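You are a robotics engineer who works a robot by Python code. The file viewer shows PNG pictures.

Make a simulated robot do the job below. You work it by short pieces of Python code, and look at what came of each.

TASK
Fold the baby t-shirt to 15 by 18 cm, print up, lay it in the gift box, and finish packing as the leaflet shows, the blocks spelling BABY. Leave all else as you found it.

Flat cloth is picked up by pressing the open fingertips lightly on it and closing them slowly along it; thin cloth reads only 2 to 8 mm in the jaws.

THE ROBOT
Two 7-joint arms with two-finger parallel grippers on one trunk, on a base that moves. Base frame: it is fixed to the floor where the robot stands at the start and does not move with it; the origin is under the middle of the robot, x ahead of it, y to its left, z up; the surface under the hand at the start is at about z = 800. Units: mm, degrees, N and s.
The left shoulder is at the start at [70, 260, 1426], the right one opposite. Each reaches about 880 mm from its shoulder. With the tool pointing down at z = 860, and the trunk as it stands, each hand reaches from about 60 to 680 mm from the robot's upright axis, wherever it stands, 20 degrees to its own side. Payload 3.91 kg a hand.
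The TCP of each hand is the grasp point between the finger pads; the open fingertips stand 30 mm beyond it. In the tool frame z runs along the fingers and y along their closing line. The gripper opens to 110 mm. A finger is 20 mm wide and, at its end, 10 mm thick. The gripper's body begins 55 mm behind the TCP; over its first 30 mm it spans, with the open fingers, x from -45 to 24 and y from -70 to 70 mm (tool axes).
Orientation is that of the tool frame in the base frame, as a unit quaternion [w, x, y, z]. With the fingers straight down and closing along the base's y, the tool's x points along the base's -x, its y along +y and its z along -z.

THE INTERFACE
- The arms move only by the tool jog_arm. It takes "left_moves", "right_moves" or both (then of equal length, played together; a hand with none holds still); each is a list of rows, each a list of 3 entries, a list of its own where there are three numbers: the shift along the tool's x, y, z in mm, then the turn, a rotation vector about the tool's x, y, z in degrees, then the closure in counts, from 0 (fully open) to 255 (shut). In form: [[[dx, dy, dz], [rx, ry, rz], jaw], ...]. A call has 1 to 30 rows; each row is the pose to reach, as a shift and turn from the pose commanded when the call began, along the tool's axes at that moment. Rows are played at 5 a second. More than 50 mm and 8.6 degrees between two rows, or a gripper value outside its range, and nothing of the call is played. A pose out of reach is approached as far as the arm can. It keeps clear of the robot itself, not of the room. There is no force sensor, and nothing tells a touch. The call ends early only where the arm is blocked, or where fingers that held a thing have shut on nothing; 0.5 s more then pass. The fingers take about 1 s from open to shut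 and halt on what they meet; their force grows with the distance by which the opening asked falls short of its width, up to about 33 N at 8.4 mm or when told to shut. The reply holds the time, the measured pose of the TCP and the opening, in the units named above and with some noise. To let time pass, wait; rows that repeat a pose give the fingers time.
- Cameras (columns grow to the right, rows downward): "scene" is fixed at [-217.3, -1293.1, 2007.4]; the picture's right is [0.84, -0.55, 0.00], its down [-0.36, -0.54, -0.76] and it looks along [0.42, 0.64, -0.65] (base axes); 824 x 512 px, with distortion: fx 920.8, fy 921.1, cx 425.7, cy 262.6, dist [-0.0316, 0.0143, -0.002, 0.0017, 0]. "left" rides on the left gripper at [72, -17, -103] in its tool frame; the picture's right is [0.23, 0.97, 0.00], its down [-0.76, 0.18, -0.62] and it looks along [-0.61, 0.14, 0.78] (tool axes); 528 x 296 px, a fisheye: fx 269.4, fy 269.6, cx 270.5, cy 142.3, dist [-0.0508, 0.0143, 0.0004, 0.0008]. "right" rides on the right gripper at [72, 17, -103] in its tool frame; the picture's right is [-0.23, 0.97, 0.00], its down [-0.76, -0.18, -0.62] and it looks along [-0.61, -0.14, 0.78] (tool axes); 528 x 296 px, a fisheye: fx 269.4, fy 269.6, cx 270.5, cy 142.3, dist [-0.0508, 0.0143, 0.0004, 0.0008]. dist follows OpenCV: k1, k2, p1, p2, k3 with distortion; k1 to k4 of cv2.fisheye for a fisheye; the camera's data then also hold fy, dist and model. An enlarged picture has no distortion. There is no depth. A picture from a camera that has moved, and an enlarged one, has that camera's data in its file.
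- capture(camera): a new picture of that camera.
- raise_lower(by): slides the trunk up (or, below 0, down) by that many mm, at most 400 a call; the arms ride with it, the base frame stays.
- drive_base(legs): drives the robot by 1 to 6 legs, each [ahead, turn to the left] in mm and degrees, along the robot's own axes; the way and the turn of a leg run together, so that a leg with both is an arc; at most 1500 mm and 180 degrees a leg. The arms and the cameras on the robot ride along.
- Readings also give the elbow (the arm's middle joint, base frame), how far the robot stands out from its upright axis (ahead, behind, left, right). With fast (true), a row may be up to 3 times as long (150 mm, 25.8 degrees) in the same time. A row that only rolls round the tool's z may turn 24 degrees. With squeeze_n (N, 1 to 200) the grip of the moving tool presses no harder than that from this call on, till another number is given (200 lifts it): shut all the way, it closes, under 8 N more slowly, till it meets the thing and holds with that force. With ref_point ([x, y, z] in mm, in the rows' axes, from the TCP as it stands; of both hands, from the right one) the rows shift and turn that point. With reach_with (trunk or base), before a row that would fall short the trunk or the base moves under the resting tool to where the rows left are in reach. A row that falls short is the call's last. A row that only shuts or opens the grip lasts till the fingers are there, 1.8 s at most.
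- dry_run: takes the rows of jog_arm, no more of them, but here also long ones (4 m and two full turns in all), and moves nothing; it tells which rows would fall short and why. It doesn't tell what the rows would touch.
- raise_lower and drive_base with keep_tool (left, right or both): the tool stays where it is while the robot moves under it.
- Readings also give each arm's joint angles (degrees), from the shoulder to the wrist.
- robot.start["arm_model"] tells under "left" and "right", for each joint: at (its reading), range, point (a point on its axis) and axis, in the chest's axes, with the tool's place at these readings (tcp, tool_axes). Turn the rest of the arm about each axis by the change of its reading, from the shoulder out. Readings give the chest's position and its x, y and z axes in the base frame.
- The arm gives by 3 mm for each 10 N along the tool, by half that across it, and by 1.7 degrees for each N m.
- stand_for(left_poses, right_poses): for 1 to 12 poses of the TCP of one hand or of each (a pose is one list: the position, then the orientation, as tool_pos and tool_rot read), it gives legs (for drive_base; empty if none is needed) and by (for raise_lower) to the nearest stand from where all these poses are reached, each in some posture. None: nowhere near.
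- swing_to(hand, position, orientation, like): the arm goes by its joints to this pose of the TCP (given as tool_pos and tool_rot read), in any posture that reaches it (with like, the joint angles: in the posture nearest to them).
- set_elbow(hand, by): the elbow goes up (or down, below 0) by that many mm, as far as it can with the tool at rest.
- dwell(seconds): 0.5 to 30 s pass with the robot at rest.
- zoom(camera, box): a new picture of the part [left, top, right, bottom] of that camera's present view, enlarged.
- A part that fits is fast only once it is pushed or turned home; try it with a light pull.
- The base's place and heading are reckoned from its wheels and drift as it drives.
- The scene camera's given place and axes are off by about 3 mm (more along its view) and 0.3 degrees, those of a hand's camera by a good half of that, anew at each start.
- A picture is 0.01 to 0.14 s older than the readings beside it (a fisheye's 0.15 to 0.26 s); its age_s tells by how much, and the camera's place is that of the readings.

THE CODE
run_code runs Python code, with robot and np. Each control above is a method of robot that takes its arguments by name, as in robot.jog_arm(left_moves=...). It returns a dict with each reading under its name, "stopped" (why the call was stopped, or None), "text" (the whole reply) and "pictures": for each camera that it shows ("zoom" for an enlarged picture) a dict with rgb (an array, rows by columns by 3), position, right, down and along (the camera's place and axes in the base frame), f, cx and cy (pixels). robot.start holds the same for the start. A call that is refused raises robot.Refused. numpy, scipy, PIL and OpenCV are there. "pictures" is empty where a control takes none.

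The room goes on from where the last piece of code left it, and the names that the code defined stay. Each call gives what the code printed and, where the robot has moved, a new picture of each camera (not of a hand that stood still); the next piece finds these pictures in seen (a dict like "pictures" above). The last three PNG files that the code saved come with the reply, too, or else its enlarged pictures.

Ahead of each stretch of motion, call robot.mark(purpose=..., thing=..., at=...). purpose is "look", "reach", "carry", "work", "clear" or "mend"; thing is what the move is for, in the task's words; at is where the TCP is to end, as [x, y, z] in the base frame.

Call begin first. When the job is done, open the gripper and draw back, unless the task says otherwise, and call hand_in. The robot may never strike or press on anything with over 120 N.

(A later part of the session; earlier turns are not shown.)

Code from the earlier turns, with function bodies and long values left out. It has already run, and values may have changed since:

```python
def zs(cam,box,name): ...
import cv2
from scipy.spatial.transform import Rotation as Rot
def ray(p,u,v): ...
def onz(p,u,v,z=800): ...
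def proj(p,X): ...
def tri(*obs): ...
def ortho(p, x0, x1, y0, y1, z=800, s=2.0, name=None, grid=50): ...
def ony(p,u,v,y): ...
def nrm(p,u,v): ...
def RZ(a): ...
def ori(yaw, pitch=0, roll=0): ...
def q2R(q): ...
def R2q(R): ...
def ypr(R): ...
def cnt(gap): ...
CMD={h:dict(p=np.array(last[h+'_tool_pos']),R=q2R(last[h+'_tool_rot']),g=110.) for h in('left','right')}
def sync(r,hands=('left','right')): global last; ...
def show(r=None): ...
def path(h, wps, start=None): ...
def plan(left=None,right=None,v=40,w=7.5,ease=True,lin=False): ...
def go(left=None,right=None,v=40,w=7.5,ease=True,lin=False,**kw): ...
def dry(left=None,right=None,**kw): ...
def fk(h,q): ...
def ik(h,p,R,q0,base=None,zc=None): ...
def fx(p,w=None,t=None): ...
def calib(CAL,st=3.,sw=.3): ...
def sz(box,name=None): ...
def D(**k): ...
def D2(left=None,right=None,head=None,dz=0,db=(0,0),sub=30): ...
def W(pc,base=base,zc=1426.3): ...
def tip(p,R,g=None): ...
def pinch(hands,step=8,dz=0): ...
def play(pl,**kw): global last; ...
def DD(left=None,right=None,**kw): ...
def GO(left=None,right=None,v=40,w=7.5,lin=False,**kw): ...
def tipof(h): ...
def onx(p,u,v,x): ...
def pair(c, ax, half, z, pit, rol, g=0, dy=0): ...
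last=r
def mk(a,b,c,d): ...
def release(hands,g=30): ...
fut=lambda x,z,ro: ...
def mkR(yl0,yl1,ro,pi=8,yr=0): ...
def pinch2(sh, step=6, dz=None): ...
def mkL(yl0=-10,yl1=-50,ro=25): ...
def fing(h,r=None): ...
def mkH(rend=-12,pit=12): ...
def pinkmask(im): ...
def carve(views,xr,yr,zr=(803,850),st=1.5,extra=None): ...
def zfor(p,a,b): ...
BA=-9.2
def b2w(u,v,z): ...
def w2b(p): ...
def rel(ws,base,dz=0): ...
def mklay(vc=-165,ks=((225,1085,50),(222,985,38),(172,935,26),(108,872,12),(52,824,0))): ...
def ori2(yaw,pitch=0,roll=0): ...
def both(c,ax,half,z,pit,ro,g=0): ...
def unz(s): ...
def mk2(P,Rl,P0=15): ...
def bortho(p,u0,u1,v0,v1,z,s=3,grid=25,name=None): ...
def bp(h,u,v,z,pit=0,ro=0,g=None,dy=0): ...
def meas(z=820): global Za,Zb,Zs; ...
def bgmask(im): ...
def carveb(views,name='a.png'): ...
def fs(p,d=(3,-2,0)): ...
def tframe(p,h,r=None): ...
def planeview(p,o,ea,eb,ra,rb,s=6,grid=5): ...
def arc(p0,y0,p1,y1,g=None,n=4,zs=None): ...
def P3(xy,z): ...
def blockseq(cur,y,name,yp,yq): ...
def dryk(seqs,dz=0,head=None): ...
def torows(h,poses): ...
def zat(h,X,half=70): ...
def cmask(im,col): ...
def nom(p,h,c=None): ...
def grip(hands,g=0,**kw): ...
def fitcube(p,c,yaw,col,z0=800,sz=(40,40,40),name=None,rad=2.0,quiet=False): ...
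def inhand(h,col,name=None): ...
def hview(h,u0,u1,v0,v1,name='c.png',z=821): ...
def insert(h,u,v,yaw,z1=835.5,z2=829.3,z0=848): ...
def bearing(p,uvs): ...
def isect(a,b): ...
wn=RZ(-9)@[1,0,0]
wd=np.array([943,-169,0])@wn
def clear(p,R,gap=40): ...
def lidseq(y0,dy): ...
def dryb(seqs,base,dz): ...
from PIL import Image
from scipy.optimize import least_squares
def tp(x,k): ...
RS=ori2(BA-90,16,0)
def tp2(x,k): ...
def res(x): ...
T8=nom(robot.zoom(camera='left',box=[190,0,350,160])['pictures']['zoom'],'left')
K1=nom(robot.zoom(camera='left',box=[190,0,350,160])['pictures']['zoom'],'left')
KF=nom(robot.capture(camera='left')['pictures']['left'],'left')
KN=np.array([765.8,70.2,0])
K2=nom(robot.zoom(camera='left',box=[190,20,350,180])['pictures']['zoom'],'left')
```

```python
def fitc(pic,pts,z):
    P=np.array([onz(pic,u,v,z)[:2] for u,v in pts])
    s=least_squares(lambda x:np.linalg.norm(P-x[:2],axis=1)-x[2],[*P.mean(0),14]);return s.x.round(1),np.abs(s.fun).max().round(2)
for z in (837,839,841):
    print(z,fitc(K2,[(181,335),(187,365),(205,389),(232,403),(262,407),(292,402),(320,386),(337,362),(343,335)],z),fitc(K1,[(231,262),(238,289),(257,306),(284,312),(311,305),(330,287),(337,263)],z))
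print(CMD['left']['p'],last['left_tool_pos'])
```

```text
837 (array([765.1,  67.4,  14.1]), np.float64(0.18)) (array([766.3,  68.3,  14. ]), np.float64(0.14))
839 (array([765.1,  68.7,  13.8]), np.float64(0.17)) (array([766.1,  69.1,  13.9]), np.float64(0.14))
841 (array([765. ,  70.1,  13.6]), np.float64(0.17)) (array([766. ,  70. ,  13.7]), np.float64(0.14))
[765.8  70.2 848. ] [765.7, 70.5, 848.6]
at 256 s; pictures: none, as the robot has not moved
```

```python
grip(['left'],0,squeeze_n=200)
show()
print(last['left_tool_pos'])
K3=nom(robot.capture(camera='left')['pictures']['left'],'left')
robot.mark(purpose="carry",thing="lid",at=[275.7,-204.5,926])
c0={h:dict(CMD[h]) for h in CMD};z0=last['chest'] if 'chest' in last else None
print([k for k in last])
if last['left_opening']>20 if 'left_opening' in last else True:
    r=robot.raise_lower(by=78);print(r['text'])
```

```text
left [765.6  70.6 848.2] ypr [-99.1  -0.2  -0. ] gap 27.1 q [68.3, 71.5, -121.6, 62.2, -39.1, 15.2, 39.7] elb [596.0, 116.0, 1279.0]
right [  98.7 -623.4  973.7] ypr [40.5  4.2  0.2] gap 58.2 q [87.3, 40.4, -111.5, 118.3, -66.1, -11.4, 76.0] elb [-109.0, -739.0, 1322.0]
t 256.8 base [6.7, -135.2, -48.6] chest [6.1, -137.6, 1347.6] stopped None
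[765.6, 70.6, 848.2]
['stopped', 'text', 'time_s', 'left_tool_pos', 'left_tool_rot', 'left_finger_gap', 'left_joint angles', 'left_elbow', 'right_tool_pos', 'right_tool_rot', 'right_finger_gap', 'right_joint angles', 'right_elbow', "left joints allow a turn about the tool's z of", 'trunk travel left (down, up)', 'robot x, y, heading', 'stands out', 'chest position', 'chest axes', 'pictures']
time_s: 258.4
left_tool_pos: [765.8, 70.2, 925.5]
left_tool_rot: [-0.001, 0.761, 0.649, 0.0]
left_finger_gap: 27.1
left_joint angles: [69.9, 71.2, -124.4, 62.7, -38.0, 15.5, 40.7]
left_elbow: [597.0, 114.0, 1359.0]
right_tool_pos: [99.9, -623.6, 1051.4]
right_tool_rot: [0.034, -0.346, 0.938, 0.014]
right_finger_gap: 58.2
right_joint angles: [87.4, 40.3, -111.6, 118.2, -66.0, -11.4, 76.0]
right_elbow: [-108.0, -739.0, 1400.0]
trunk travel left (down, up): [-937.0, 3.0]
robot x, y, heading: [6.7, -135.2, -48.6]
stands out: [500.0, 280.0, 780.0, 560.0]
chest position: [7.3, -137.7, 1425.7]
chest axes: [[0.6602, -0.7511, -0.0008], [0.7511, 0.6602, -0.0007], [0.001, -0.0002, 1.0]]
at 258 s; pictures: scene, right, left
```

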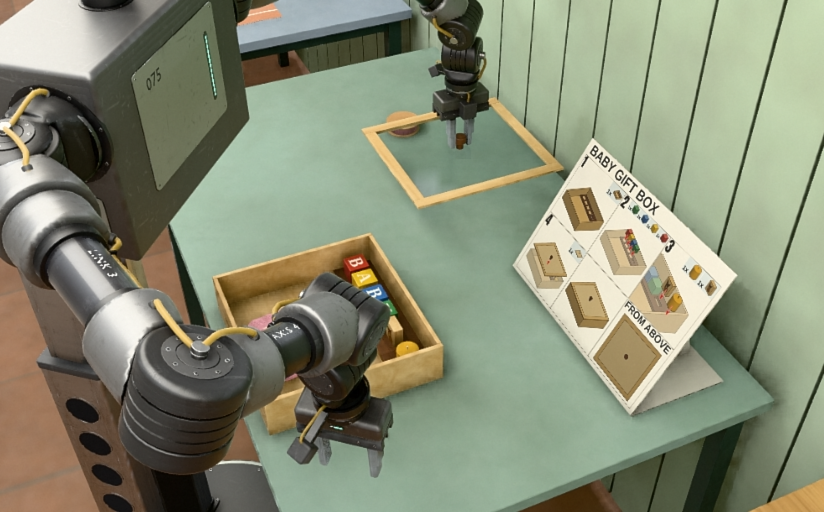

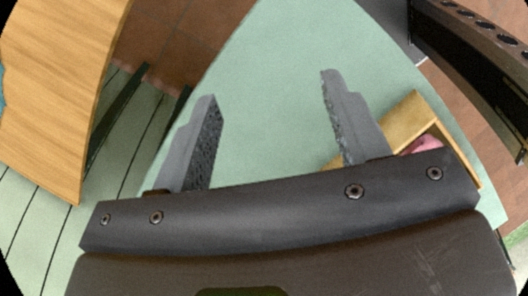

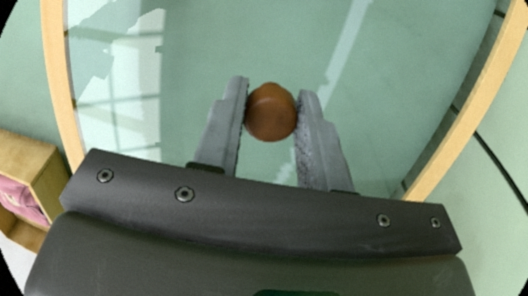

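```python
last=r
for h in CMD: CMD[h]['p']=c0[h]['p']+[0,0,78]
CMD['right']['p']=np.array(r['right_tool_pos'])
L1=sz([355,115,395,145],None);L2=sz([475,88,515,118],None);L3=sz([535,150,575,180],None);L4=sz([400,187,440,217],None)
def mosaic(ps,name,k=2):
    ims=[cv2.resize(p['rgb'],None,fx=1/k*1.0,fy=1/k*1.0,interpolation=cv2.INTER_AREA) if k!=1 else p['rgb'] for p in ps]
    Image.fromarray(np.vstack([np.hstack(ims[:2]),np.hstack(ims[2:])])).save(name)
mosaic([L1,L2,L4,L3],'a.png',1)
B1=sz([200,262,240,292]);B2=sz([350,222,390,252]);B3=sz([420,332,460,362]);B4=sz([245,390,295,440])
mosaic([B1,B2,B4,B3],'b.png',1)
print(L1['rgb'].shape,B4['rgb'].shape)
```

```text
(511, 824, 3) (511, 824, 3)
at 258 s; pictures: a.png, b.png
```

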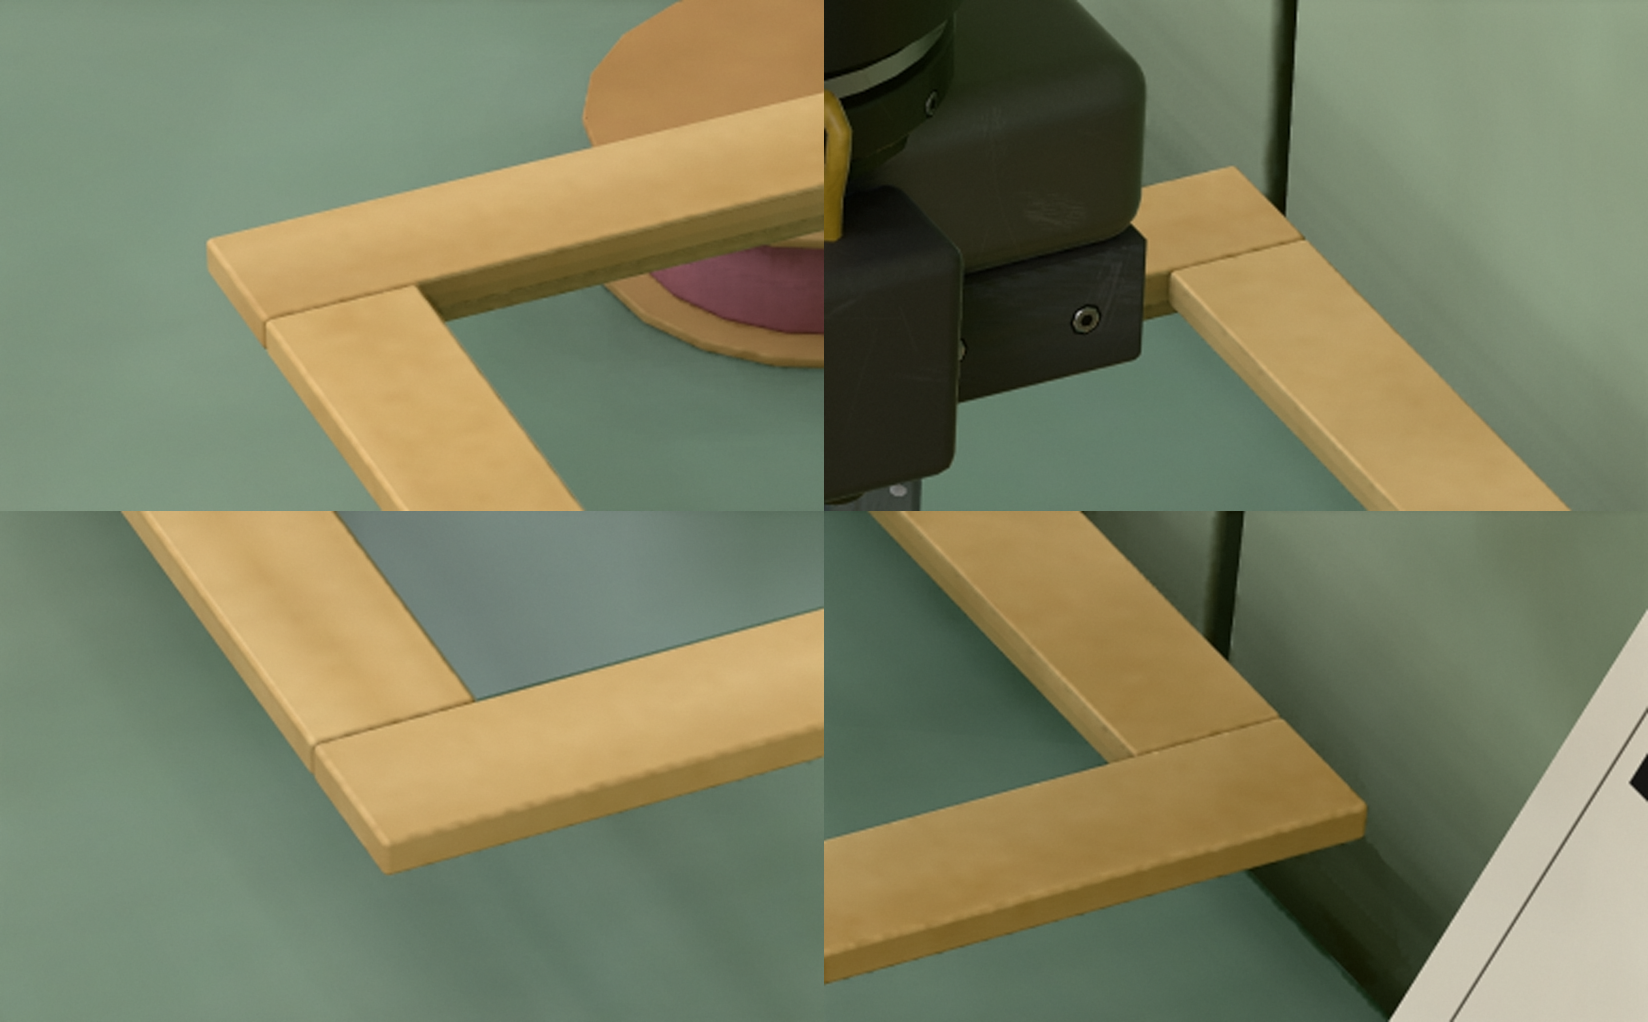

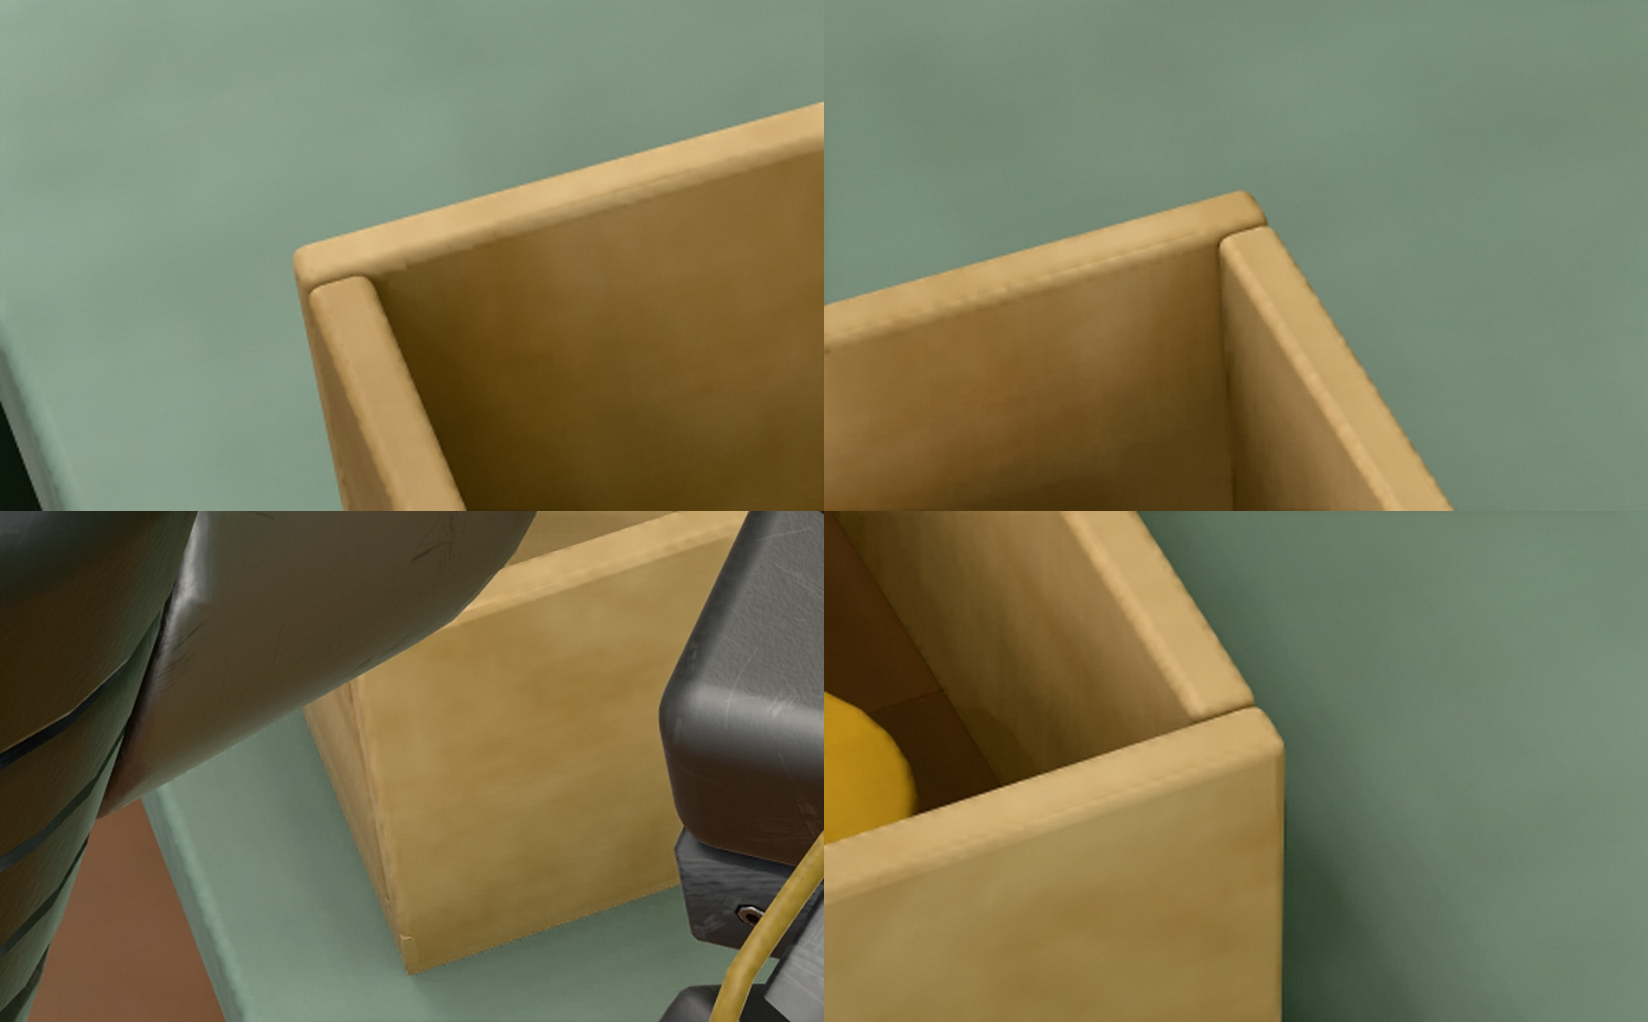

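```python
def lidpt(x,a,b,c=0,dims=(336.5,316)):
    Rm=RZ(x[3])@Rot.from_euler('x',x[4],degrees=True).as_matrix()@Rot.from_euler('y',x[5],degrees=True).as_matrix()
    return np.array(x[:3])+Rm@np.array([a*dims[0]/2,b*dims[1]/2,c])
LO=[(L1,(-1,1),(206,240)),(L2,(1,1),(411,165)),(L4,(-1,-1),(389,335)),(L3,(1,-1),(542,293))]
def fitlid(LO,x0,dims=(336.5,316)):
    f=lambda x:np.concatenate([proj(p,lidpt(x,*k,dims=dims)[None])[0]-np.array(uv) for p,k,uv in LO])
    s=least_squares(f,x0);print(s.x.round(2),s.fun.round(1));return s.x
fitlid(LO,[766,76,889,-9,0,0])
for z in (886,889,892):
    P=[onz(p,*uv,z) for p,k,uv in LO];print(z,np.round(P,1).tolist(),[round(np.linalg.norm(P[i]-P[j]),1) for i,j in((0,1),(2,3),(0,2),(1,3))],np.mean(P,0).round(1))
BOb=[(B1,(-1,1,0),(292,248)),(B2,(1,1,0),(422,187)),(B3,(1,-1,0),(462,235)),(B4,(-1,-1,1),(410,464))]
def bp(x,k): return np.array([x[0],x[1],800 if k[2] else x[3]])+RZ(x[2])@np.array([k[0]*x[4]/2,k[1]*x[5]/2,0])
s=least_squares(lambda x:np.concatenate([proj(p,bp(x,k)[None])[0]-np.array(uv) for p,k,uv in BOb]),[275,-204,-9,879,315,335]);print(s.x.round(2),s.fun.round(1));BS=s.x
```

```text
[762.9  76.9 888.   -9.    0.2   0.1] [ 1.2  0.6 -1.5 -0.7 -0.9 -0.6  1.1  0.8]
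886 [[623.6, 263.4, 886.0], [956.4, 209.3, 886.0], [573.3, -51.1, 886.0], [905.5, -104.1, 886.0]] [np.float64(337.1), np.float64(336.5), np.float64(318.5), np.float64(317.5)] [764.7  79.4 886. ]
889 [[621.4, 259.3, 889.0], [953.2, 205.3, 889.0], [571.2, -54.4, 889.0], [902.5, -107.3, 889.0]] [np.float64(336.2), np.float64(335.6), np.float64(317.7), np.float64(316.6)] [762.1  75.7 889. ]
892 [[619.1, 255.1, 892.0], [950.1, 201.2, 892.0], [569.0, -57.7, 892.0], [899.5, -110.4, 892.0]] [np.float64(335.3), np.float64(334.7), np.float64(316.8), np.float64(315.8)] [759.4  72.  892. ]
[ 272.8 -202.    -9.1  879.8  316.1  336.9] [-0.5  0.1  0.5 -0.2 -0.4  0.2  0.6 -0.1]
at 258 s; pictures: none, as the robot has not moved
```

```python
BC2=np.array([275.3,-204.5,0]);YL=-189.3
seq=[tip((700,62,915),ori(-104),0),tip((570,25,925),ori(-136),0),tip((430,-60,925),ori(-174),0),tip((320,-160,922),ori(YL),0),tip(BC2+[0,0,908],ori(YL),0)]
pl=plan(seq,None,v=30,w=6)['left']
mw=1e9;ml=1e9
for p,R,g in pl:
    yaw=np.degrees(np.arctan2(-R[1,0],-R[0,0]))
    x=[p[0],p[1],p[2]-37.5,yaw+90.2,0,0]
    P=np.array([lidpt(x,a,b) for a in np.linspace(-1,1,9) for b in np.linspace(-1,1,9)])
    mw=min(mw,wd-(P@wn).max());ml=min(ml,np.linalg.norm(P[:,:2]-[745,-235],axis=1).min())
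print(len(pl),mw,ml,DD(left=seq,v=30,w=6))
robot.mark(purpose="carry",thing="lid",at=[275.3,-204.5,923])
GO(left=seq,v=30,w=6)
show()
```

```text
23 54.76587327945015 71.71398326404035 True
left [ 274.7 -204.1  938.2] ypr [170.8   0.   -0.1] gap 27.1 q [66.1, 11.4, -127.3, 129.6, -71.7, -44.3, 68.2] elb [508.1, -237.0, 1257.0]
right [  99.1 -623.5 1051.5] ypr [40.5  4.2  0.2] gap 58.2 q [87.3, 40.3, -111.6, 118.2, -66.0, -11.5, 76.0] elb [-108.0, -739.0, 1401.0]
t 263.4 base [6.7, -135.2, -48.6] chest [6.1, -138.0, 1426.6] stopped None
at 263 s; pictures: scene, left
```

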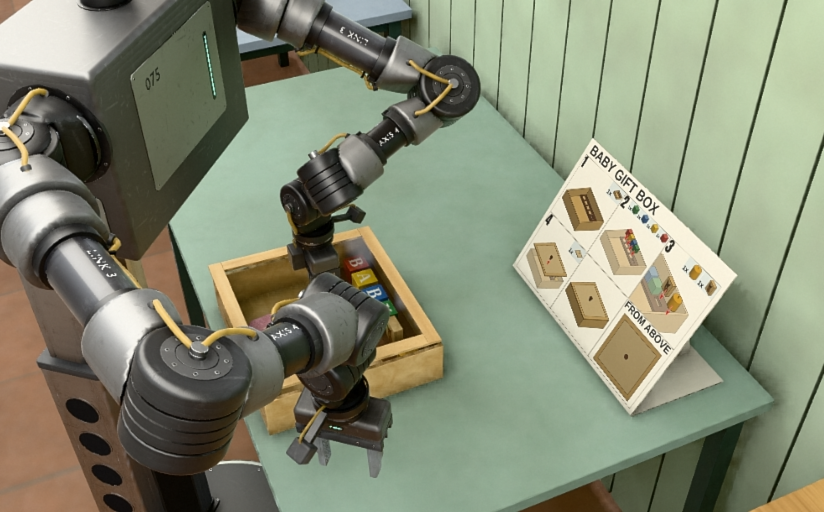

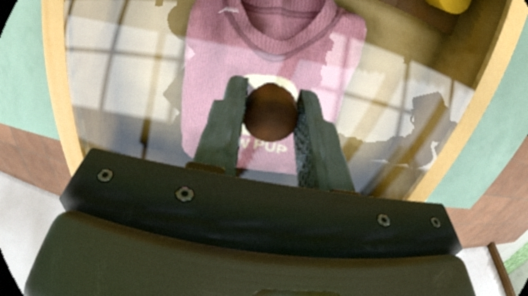

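```python
def corners(name):
    M=[sz([195,252,235,286]),sz([348,216,388,248]),sz([245,372,290,412]),sz([420,324,460,358])]
    mosaic(M,name,1);return M
M=corners('a.png')
RH=nom(robot.zoom(camera='right',box=[370,60,490,180])['pictures']['zoom'],'right');Image.fromarray(RH['rgb']).save('b.png')
```

```text
at 263 s; pictures: a.png, b.png
```

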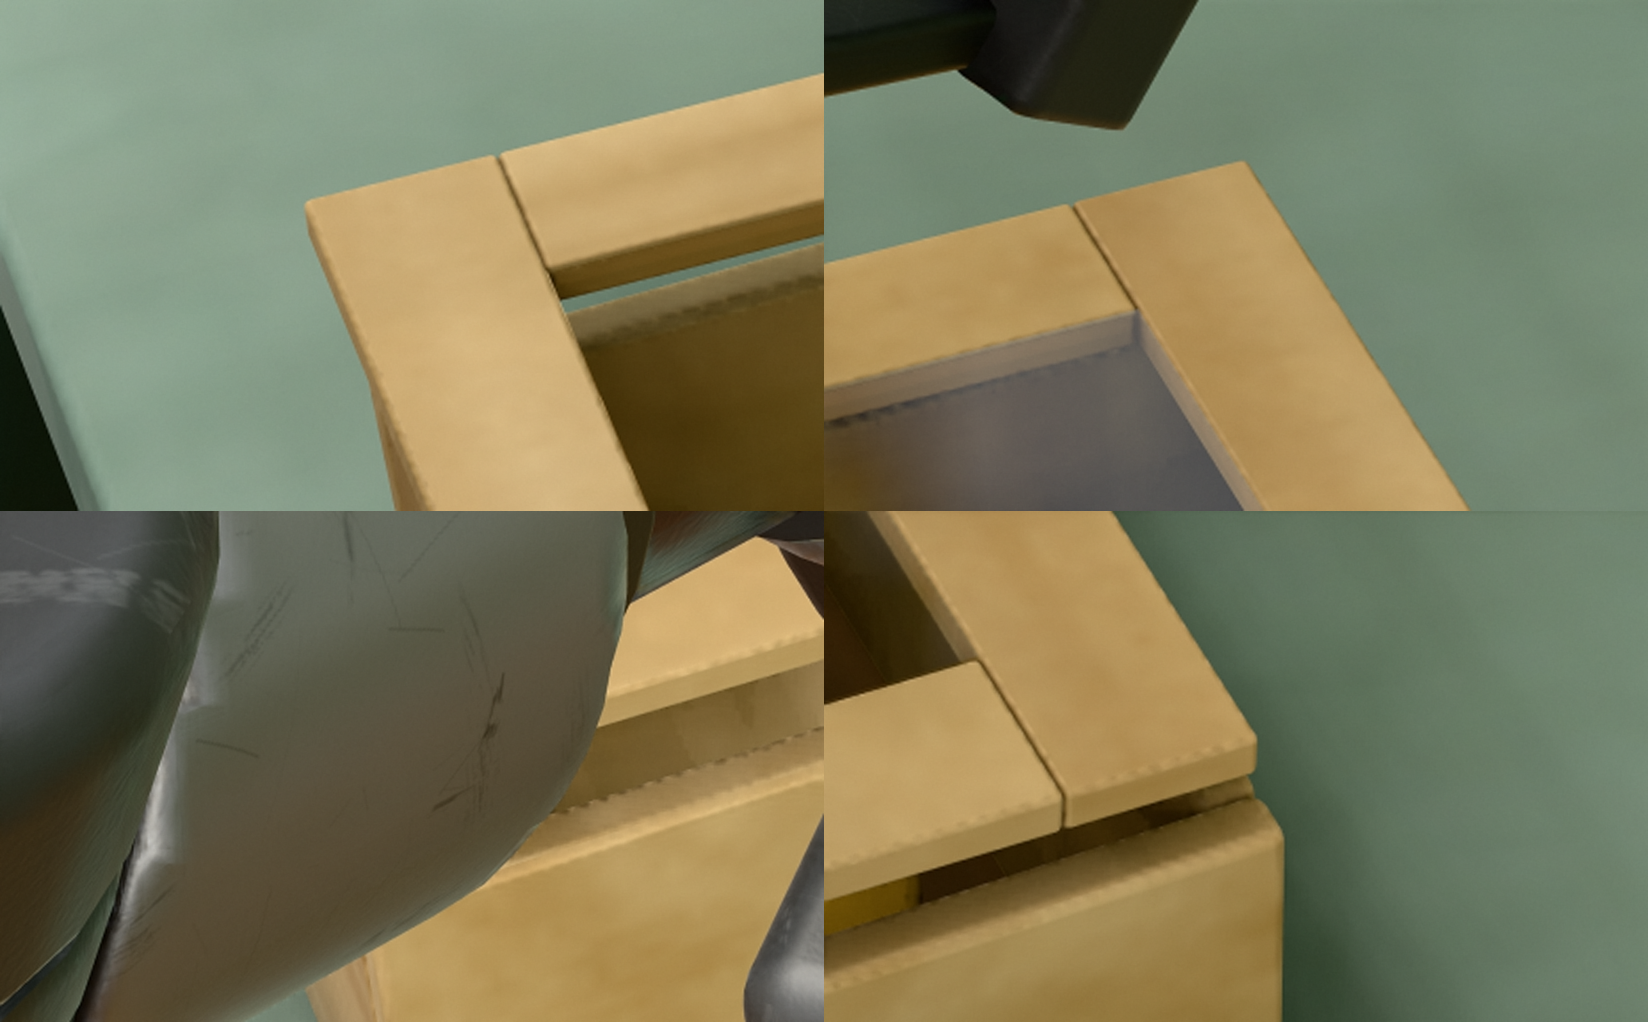

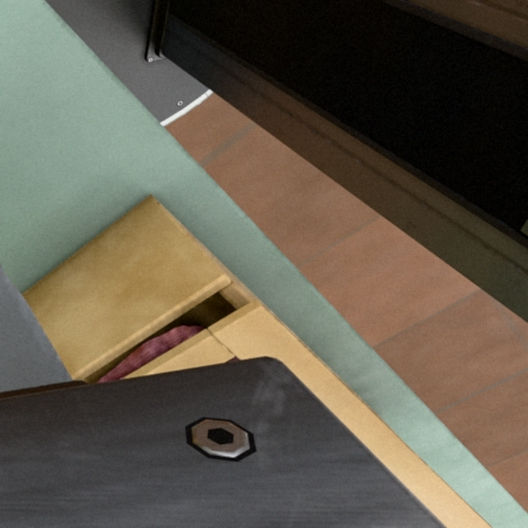

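```python
LO2=[(M[0],(-1,1),(303,202)),(M[1],(1,1),(421,160)),(M[3],(1,-1),(433,226))]
D2=(316.1,336.9)
for z in (898,900.5,903):
    P=[onz(p,*uv,z) for p,k,uv in LO2];print(z,np.round(P,1).tolist(),round(np.linalg.norm(P[0]-P[1]),1),round(np.linalg.norm(P[2]-P[1]),1),'ang',np.degrees(np.arctan2(*(P[1]-P[0])[1::-1])).round(2),np.degrees(np.arctan2(*(P[1]-P[2])[1::-1])).round(2)-90,((P[0]+P[2])/2).round(1))
f=lambda x:np.concatenate([proj(p,lidpt(list(x)+[0,0],*k,dims=D2)[None])[0]-np.array(uv) for p,k,uv in LO2])
s=least_squares(f,[273,-202,900,-9]);print(s.x.round(2),s.fun.round(1))
print([bp(BS,k).round(1) for k in((-1,1,0),(1,1,0),(1,-1,0),(-1,-1,0))])
print(onz(RH,231,277,879.8).round(1),onz(RH,257,298,900.5).round(1),onz(RH,152,196,800).round(1))
LH=nom(robot.capture(camera='left')['pictures']['left'],'left')
Ha=nom(robot.zoom(camera='left',box=[20,0,140,170])['pictures']['zoom'],'left');Hb=nom(robot.zoom(camera='left',box=[370,20,528,210])['pictures']['zoom'],'left')
ia=bortho(Ha,20,260,-50,30,900.5,s=4,grid=10);ib=bortho(Hb,20,260,-370,-290,900.5,s=4,grid=10)
Image.fromarray(np.hstack([ia,ib])).save('a.png')
Image.fromarray(np.hstack([Ha['rgb'],Hb['rgb']])).save('b.png')
```

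```text
898 [[143.3, 1.7, 898.0], [452.0, -60.5, 898.0], [398.2, -393.4, 898.0]] 314.9 337.2 ang -11.4 -9.180000000000007 [ 270.8 -195.9  898. ]
900.5 [[142.5, -1.2, 900.5], [450.4, -63.3, 900.5], [396.8, -395.5, 900.5]] 314.1 336.4 ang -11.4 -9.180000000000007 [ 269.6 -198.4  900.5]
903 [[141.7, -4.2, 903.0], [448.9, -66.1, 903.0], [395.4, -397.5, 903.0]] 313.4 335.7 ang -11.4 -9.180000000000007 [ 268.5 -200.8  903. ]
[ 264.5 -208.   908.8  -10. ] [ -0.5  22.5  15.  -22.9 -12.7  -0.4]
[array([143.5, -10.6, 879.7]), array([455.6, -60.8, 879.7]), array([ 402.1, -393.4,  879.7]), array([  90.1, -343.2,  879.7])]
[  93.2 -341.9  879.8] [  90.8 -343.8  900.5] [  94.1 -343.8  800. ]
at 263 s; pictures: a.png, b.png
```

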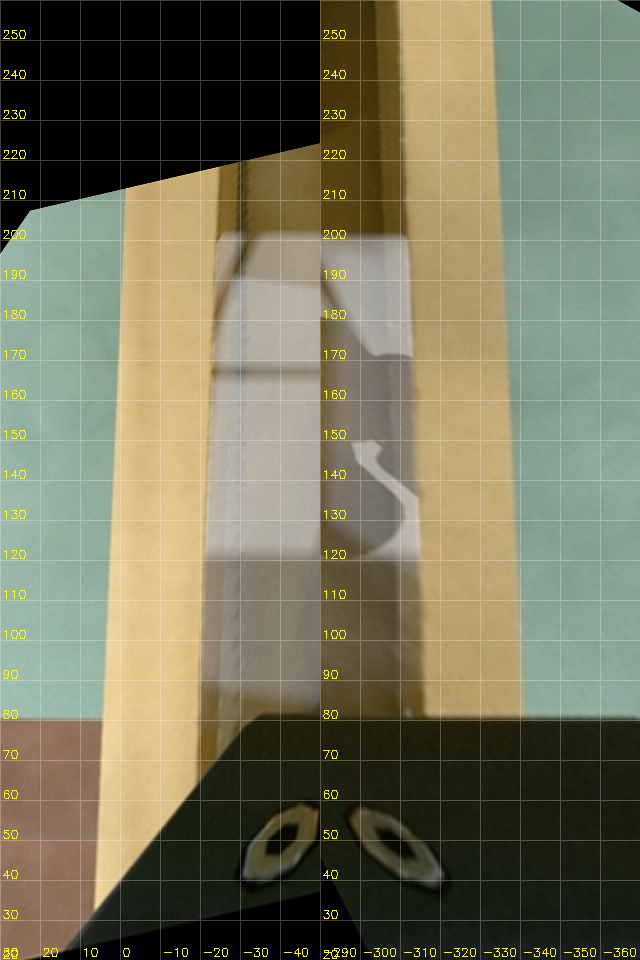

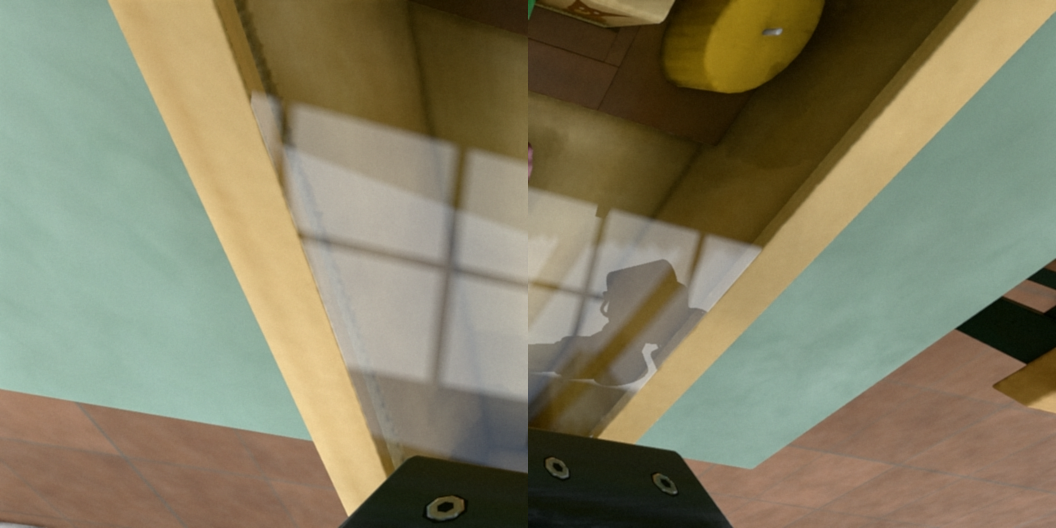

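```python
for zc in (899.5,900.5,901.5):
    f=lambda x:np.concatenate([proj(p,lidpt([x[0],x[1],zc,x[2],x[3],x[4]],*k,dims=D2)[None])[0]-np.array(uv) for p,k,uv in LO2])
    s=least_squares(f,[273,-202,-9,0,2]);print(zc,s.x.round(2),s.fun.round(1))
def edgepts(pic,side,rows):
    # outer edge of the lid frame: wood vs green table
    im=pic['rgb'].astype(float);d=cv2.GaussianBlur(im[...,0]-im[...,1],(0,0),1.2);out=[]
    for r_ in rows:
        a=d[r_] if side<0 else d[r_,::-1]
        i=np.argmax(a>15)
        if i<8: continue
        lo=a[i-8];hi=a[min(i+6,len(a)-1)];m=(lo+hi)/2
        j=i-8+np.argmax(a[i-8:i+7]>m);t=j-1+(m-a[j-1])/(a[j]-a[j-1])
        out.append((t if side<0 else len(a)-1-t,r_))
    return out
def handfit(Ha,Hb,x0,ra=range(10,400,30),rb=range(30,380,30)):
    ea=edgepts(Ha,-1,ra);eb=[]
    im=Hb['rgb'].astype(float);d=cv2.GaussianBlur(im[...,0]-im[...,1],(0,0),1.2)
    for r_ in rb:
        a=d[r_];g=np.where(a<-15)[0]
        if len(g)==0: continue
        i=g[0]
        if i+6>=len(a) or i<10: continue
        m=(a[i-9]+a[i+5])/2;j=i-9+np.argmax(a[i-9:i+6]<m);eb.append((j-1+(m-a[j-1])/(a[j]-a[j-1]),r_))
    return ea,eb
ea,eb=handfit(Ha,Hb,None)
def edge_res(x,pic,pts,b):
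    A=lidpt(x,-1,b,dims=D2);B_=lidpt(x,1,b,dims=D2);out=[]
    for u_,v_ in pts:
        o,d=ray(pic,u_,v_);n=np.cross(B_-A,d);n/=np.linalg.norm(n);out.append((o-A)@n)
    return out
s=least_squares(lambda x:edge_res([275,x[0],x[1],x[2],0,x[3]],Ha,ea,1)+edge_res([275,x[0],x[1],x[2],0,x[3]],Hb,eb,-1),[-204,900,-9,2]);print(s.x.round(2),s.fun.round(1))
# the same fit on the lid as it lay / hung before
print(last['left_tool_pos'],CMD['left']['p'])
K4=nom(robot.zoom(camera='left',box=[190,20,350,180])['pictures']['zoom'],'left');Image.fromarray(K4['rgb']).save('a.png')
```

```text
899.5 [ 270.9 -198.6   -9.     0.3    1.9] [ 4.8  0.1 -4.   0.1 -0.9  0.8]
900.5 [ 270.4 -199.5   -9.     0.2    1.9] [ 3.5  0.1 -2.9  0.  -0.7  0.6]
901.5 [ 269.9 -200.3   -9.1    0.2    1.9] [ 2.2  0.  -1.9  0.  -0.4  0.4]
[-205.2  901.2   -9.4    2.2] [ 0. -0. -0.  0.  0.  0. -0. -0.  0. -0. -0.  0.  0. -0. -0. -0. -0. -0.
  0. -0. -0.  0.  0. -0. -0.]
[274.7, -204.1, 938.2] [ 275.3 -204.5  938. ]
at 263 s; pictures: a.png
```

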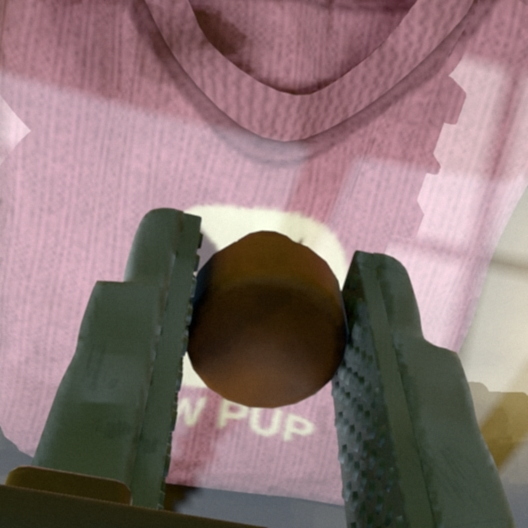

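```python
RL=ori(YL,-2.0);PL=np.array([278.5,-205.0,0])
GO(left=[tip(PL+[0,0,901],RL,0)],v=5,w=1)
show()
M=corners('a.png')
RH=nom(robot.zoom(camera='right',box=[400,90,460,150])['pictures']['zoom'],'right');Image.fromarray(RH['rgb']).save('b.png')
Ha=nom(robot.zoom(camera='left',box=[20,0,140,170])['pictures']['zoom'],'left');Hb=nom(robot.zoom(camera='left',box=[370,20,528,210])['pictures']['zoom'],'left')
ea,eb=handfit(Ha,Hb,None)
s=least_squares(lambda x:edge_res([275,x[0],x[1],x[2],0,x[3]],Ha,ea,1)+edge_res([275,x[0],x[1],x[2],0,x[3]],Hb,eb,-1),[-204,900,-9,2]);print(s.x.round(2),np.abs(s.fun).max())
```

```text
left [ 277.3 -204.8  931. ] ypr [170.9  -2.1  -0.2] gap 27.1 q [65.5, 9.7, -128.6, 128.2, -73.4, -45.5, 70.7] elb [499.0, -244.0, 1253.0]
right [  99.2 -623.4 1051.6] ypr [40.5  4.2  0.2] gap 58.2 q [87.3, 40.3, -111.6, 118.2, -66.0, -11.5, 76.0] elb [-108.0, -739.0, 1401.0]
t 264.3 base [6.7, -135.3, -48.6] chest [6.3, -137.8, 1426.6] stopped None
[-205.1  894.2   -9.4    0.2] 0.0407923255350293
at 264 s; pictures: scene, left, a.png, b.png
```

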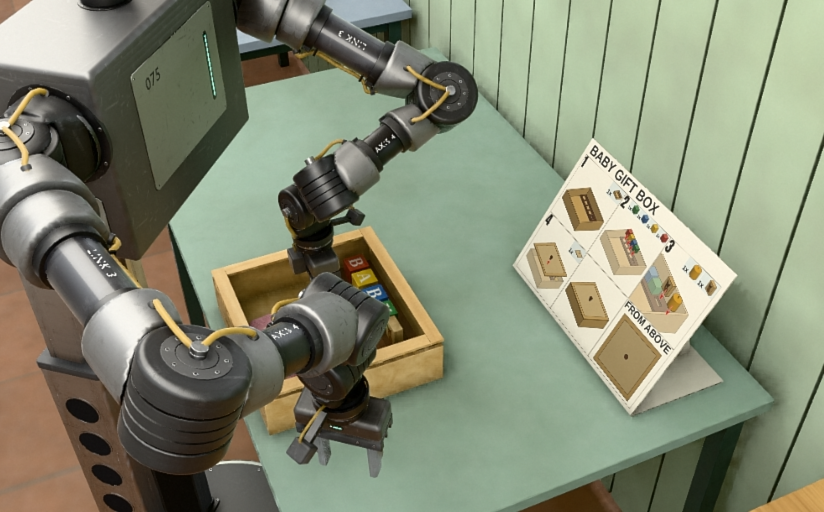

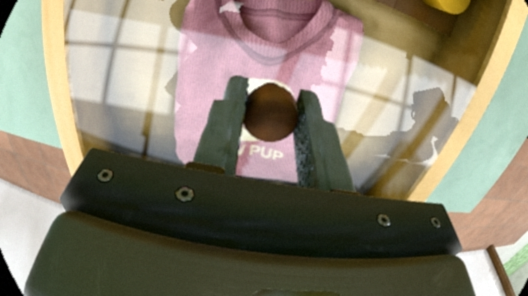

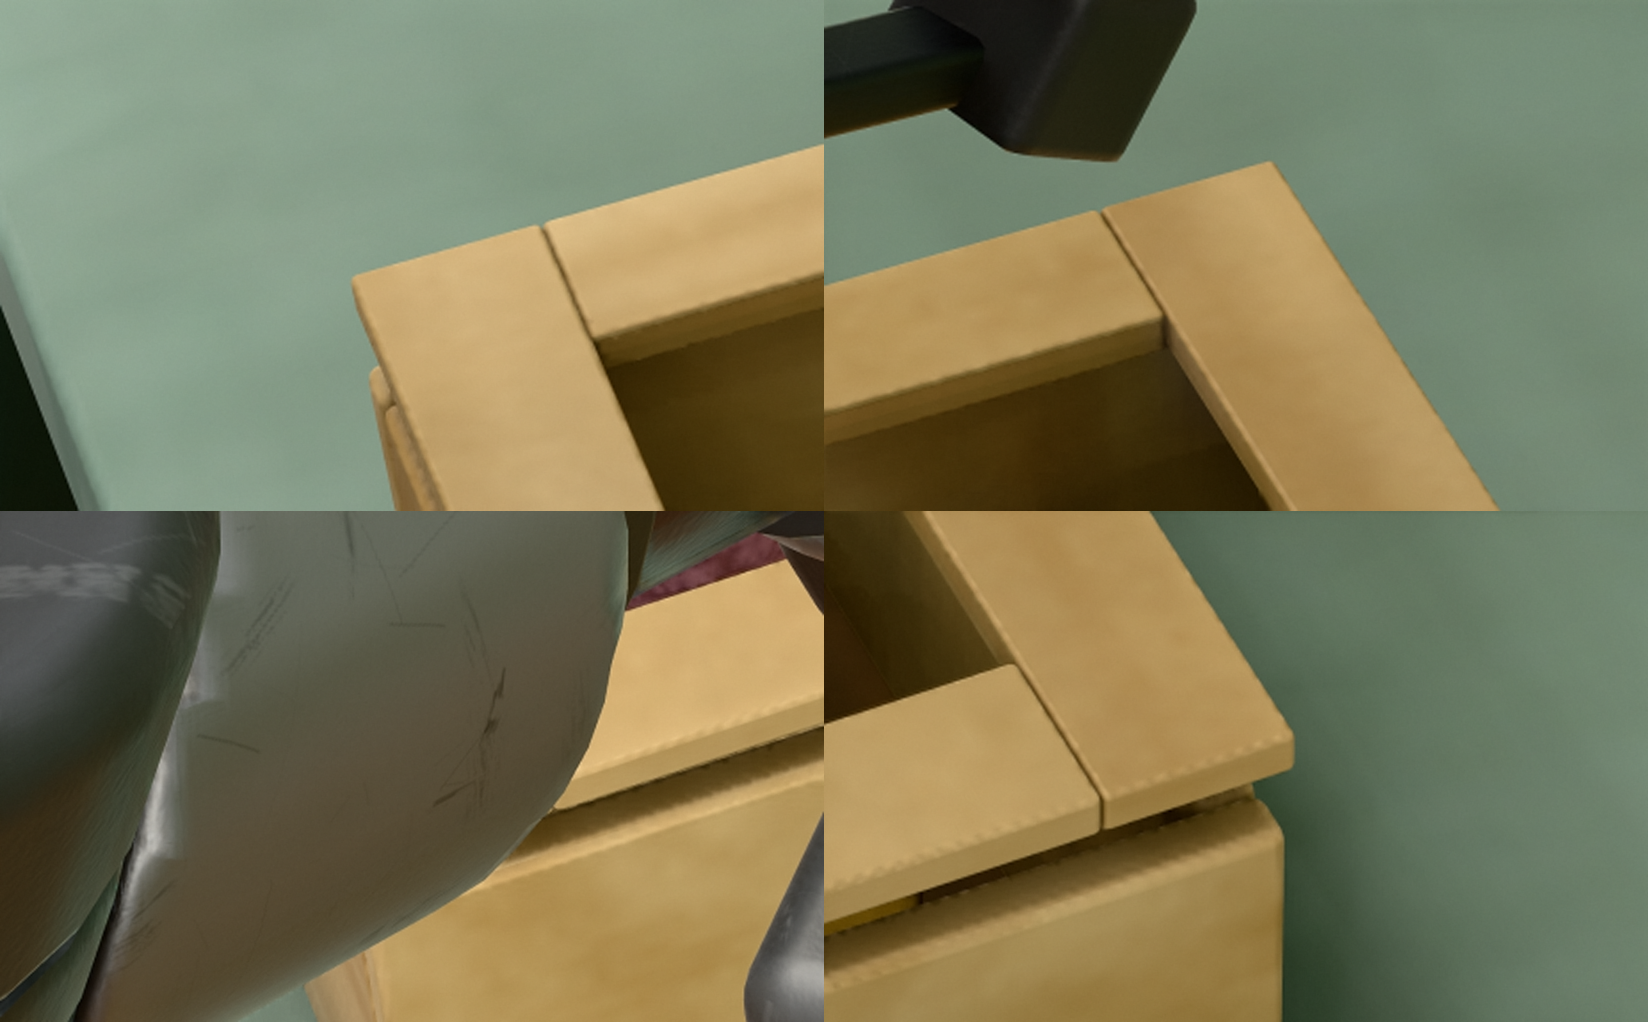

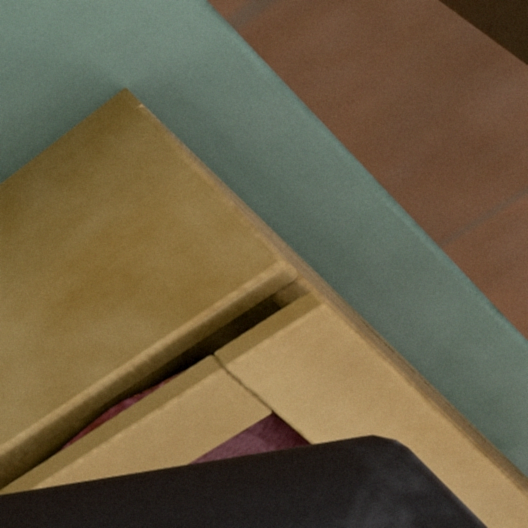

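```python
LO3=[(M[0],(-1,1),(351,278)),(M[1],(1,1),(448,160)),(M[3],(1,-1),(471,222))]
for z in (893,894.2,895.5):
    P=np.array([onz(p,*uv,z) for p,k,uv in LO3]);Q=np.array([bp(BS,k+(0,)) for p,k,uv in LO3])
    print(z,((P-Q)@RZ(BA))[:,:2].round(1).tolist())
a=onz(RH,305,272,879.8);b0=onz(RH,125,87,800)
for z in (893,894.2,895.5): print(z,((onz(RH,329,302,z)-a)@RZ(BA)).round(1))
print(a,b0,RH['position'])
```

```text
893 [[0.4, 1.6], [1.6, 4.2], [2.4, 2.6]]
894.2 [[0.2, 0.2], [1.1, 2.8], [1.9, 1.5]]
895.5 [[0.1, -1.4], [0.6, 1.2], [1.3, 0.3]]
893 [ 0.5 -3.  13.2]
894.2 [ 0.4 -4.6 14.4]
895.5 [ 0.3 -6.2 15.7]
[  93.6 -338.8  879.8] [  93.5 -345.9  800. ] [  28.7 -662.4 1148.9]
at 264 s; pictures: none, as the robot has not moved
```

```python
RL=ori(YL-0.12,-2.1);PL=np.array([277.9,-205.3,0])
GO(left=[tip(PL+[0,0,898],RL,0),tip(PL+[0,0,890.8],RL,0)],v=3,w=1)
show();print(np.array(last['left_tool_pos'])-CMD['left']['p'])
M=corners('a.png')
RH=nom(robot.zoom(camera='right',box=[400,90,460,150])['pictures']['zoom'],'right');Image.fromarray(RH['rgb']).save('b.png')
```

```text
left [ 275.9 -205.1  923.4] ypr [170.9  -1.9  -0.2] gap 27.1 q [64.4, 10.3, -128.4, 126.6, -72.3, -46.0, 68.2] elb [499.0, -238.0, 1247.0]
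right [  98.9 -623.2 1051.8] ypr [40.5  4.2  0.2] gap 58.2 q [87.2, 40.3, -111.6, 118.1, -66.0, -11.5, 76.0] elb [-108.0, -739.0, 1401.0]
t 265.5 base [6.7, -135.3, -48.6] chest [5.9, -137.5, 1426.8] stopped None
[-0.9  0.   2.6]
at 266 s; pictures: scene, left, a.png, b.png
```

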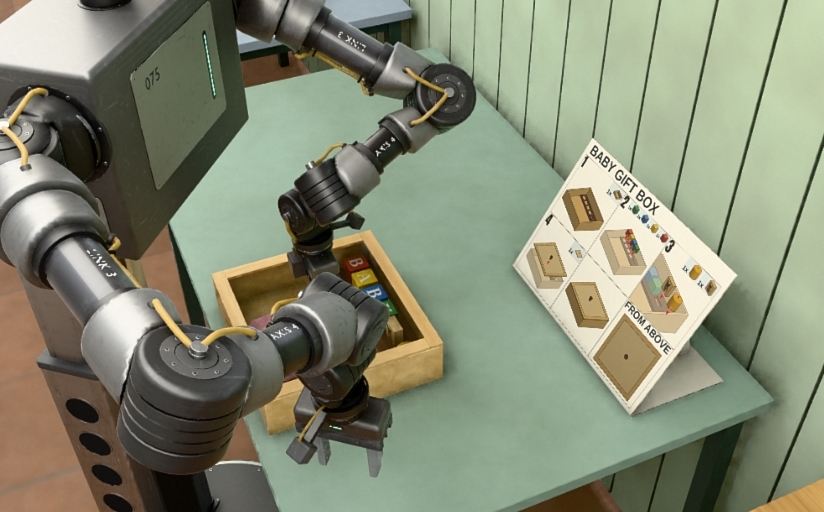

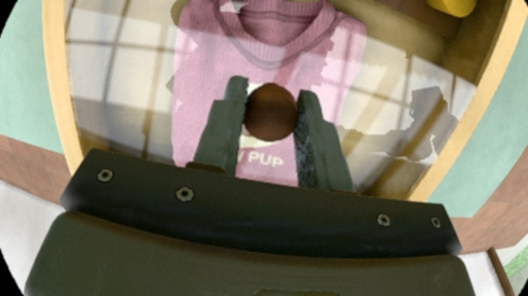

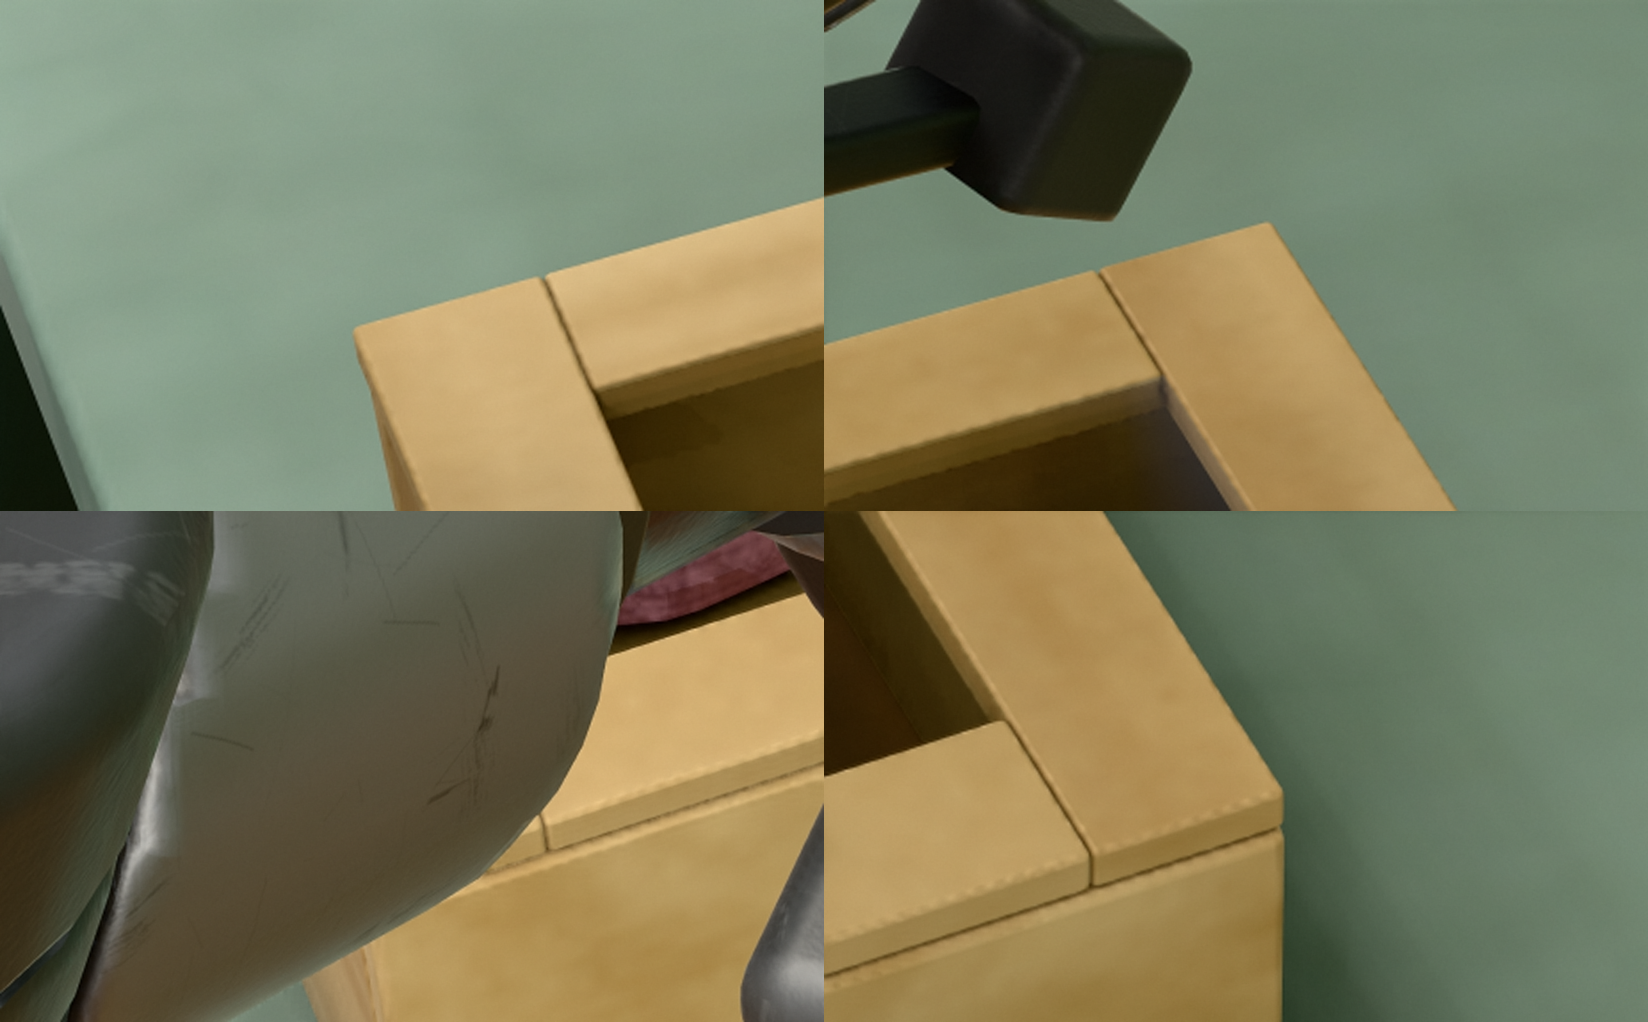

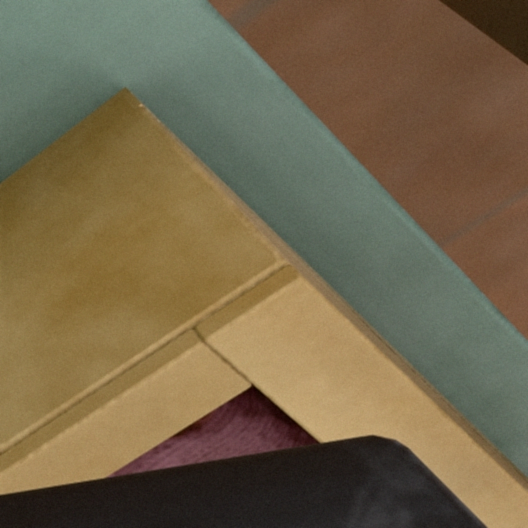

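```python
LO4=[(M[0],(-1,1),(353,329)),(M[1],(1,1),(447,221)),(M[3],(1,-1),(460,281))]
P=np.array([onz(p,*uv,885.8) for p,k,uv in LO4]);Q=np.array([bp(BS,k+(0,)) for p,k,uv in LO4]);dev=((P-Q)@RZ(BA))[:,:2];print(dev.round(1))
if np.abs(dev).max()<2.5:
    robot.mark(purpose="clear",thing="lid",at=[430,0,1050])
    play({'left':[(CMD['left']['p'],CMD['left']['R'],60)]})
    seq=[tip(PL+[0,0,935],RL,70),tip((325,-150,975),ori(YL+8),70),tip((430,0,1020),ori(-160),70)]
    GO(left=seq,v=36)
    show()
    sz([195,215,460,440],'a.png')
```

```text
[[-0.7  0.7]
 [-0.1  1.1]
 [ 0.4  1. ]]
10 rows; left hand would fall short: rows 4..10 (row 4: joint 3, 4 at its end (1 is at the shoulder); short by 13.0 mm and 1.0 degrees; the last pose is in reach with the trunk moved by -450.0 mm; ) [[array([ 321., -155., 1003.])]]
Traceback (most recent call last):
  File "code140", line 8, in <module>
    GO(left=seq,v=36)
    ~~^^^^^^^^^^^^^^^
  File "code29", line 23, in GO
    if not DD(left,right,v=v,w=w,lin=lin): raise RuntimeError('dry run fails')
                                           ^^^^^^^^^^^^^^^^^^^^^^^^^^^^^^^^^^^
RuntimeError: dry run fails
at 267 s; pictures: scene, left
```

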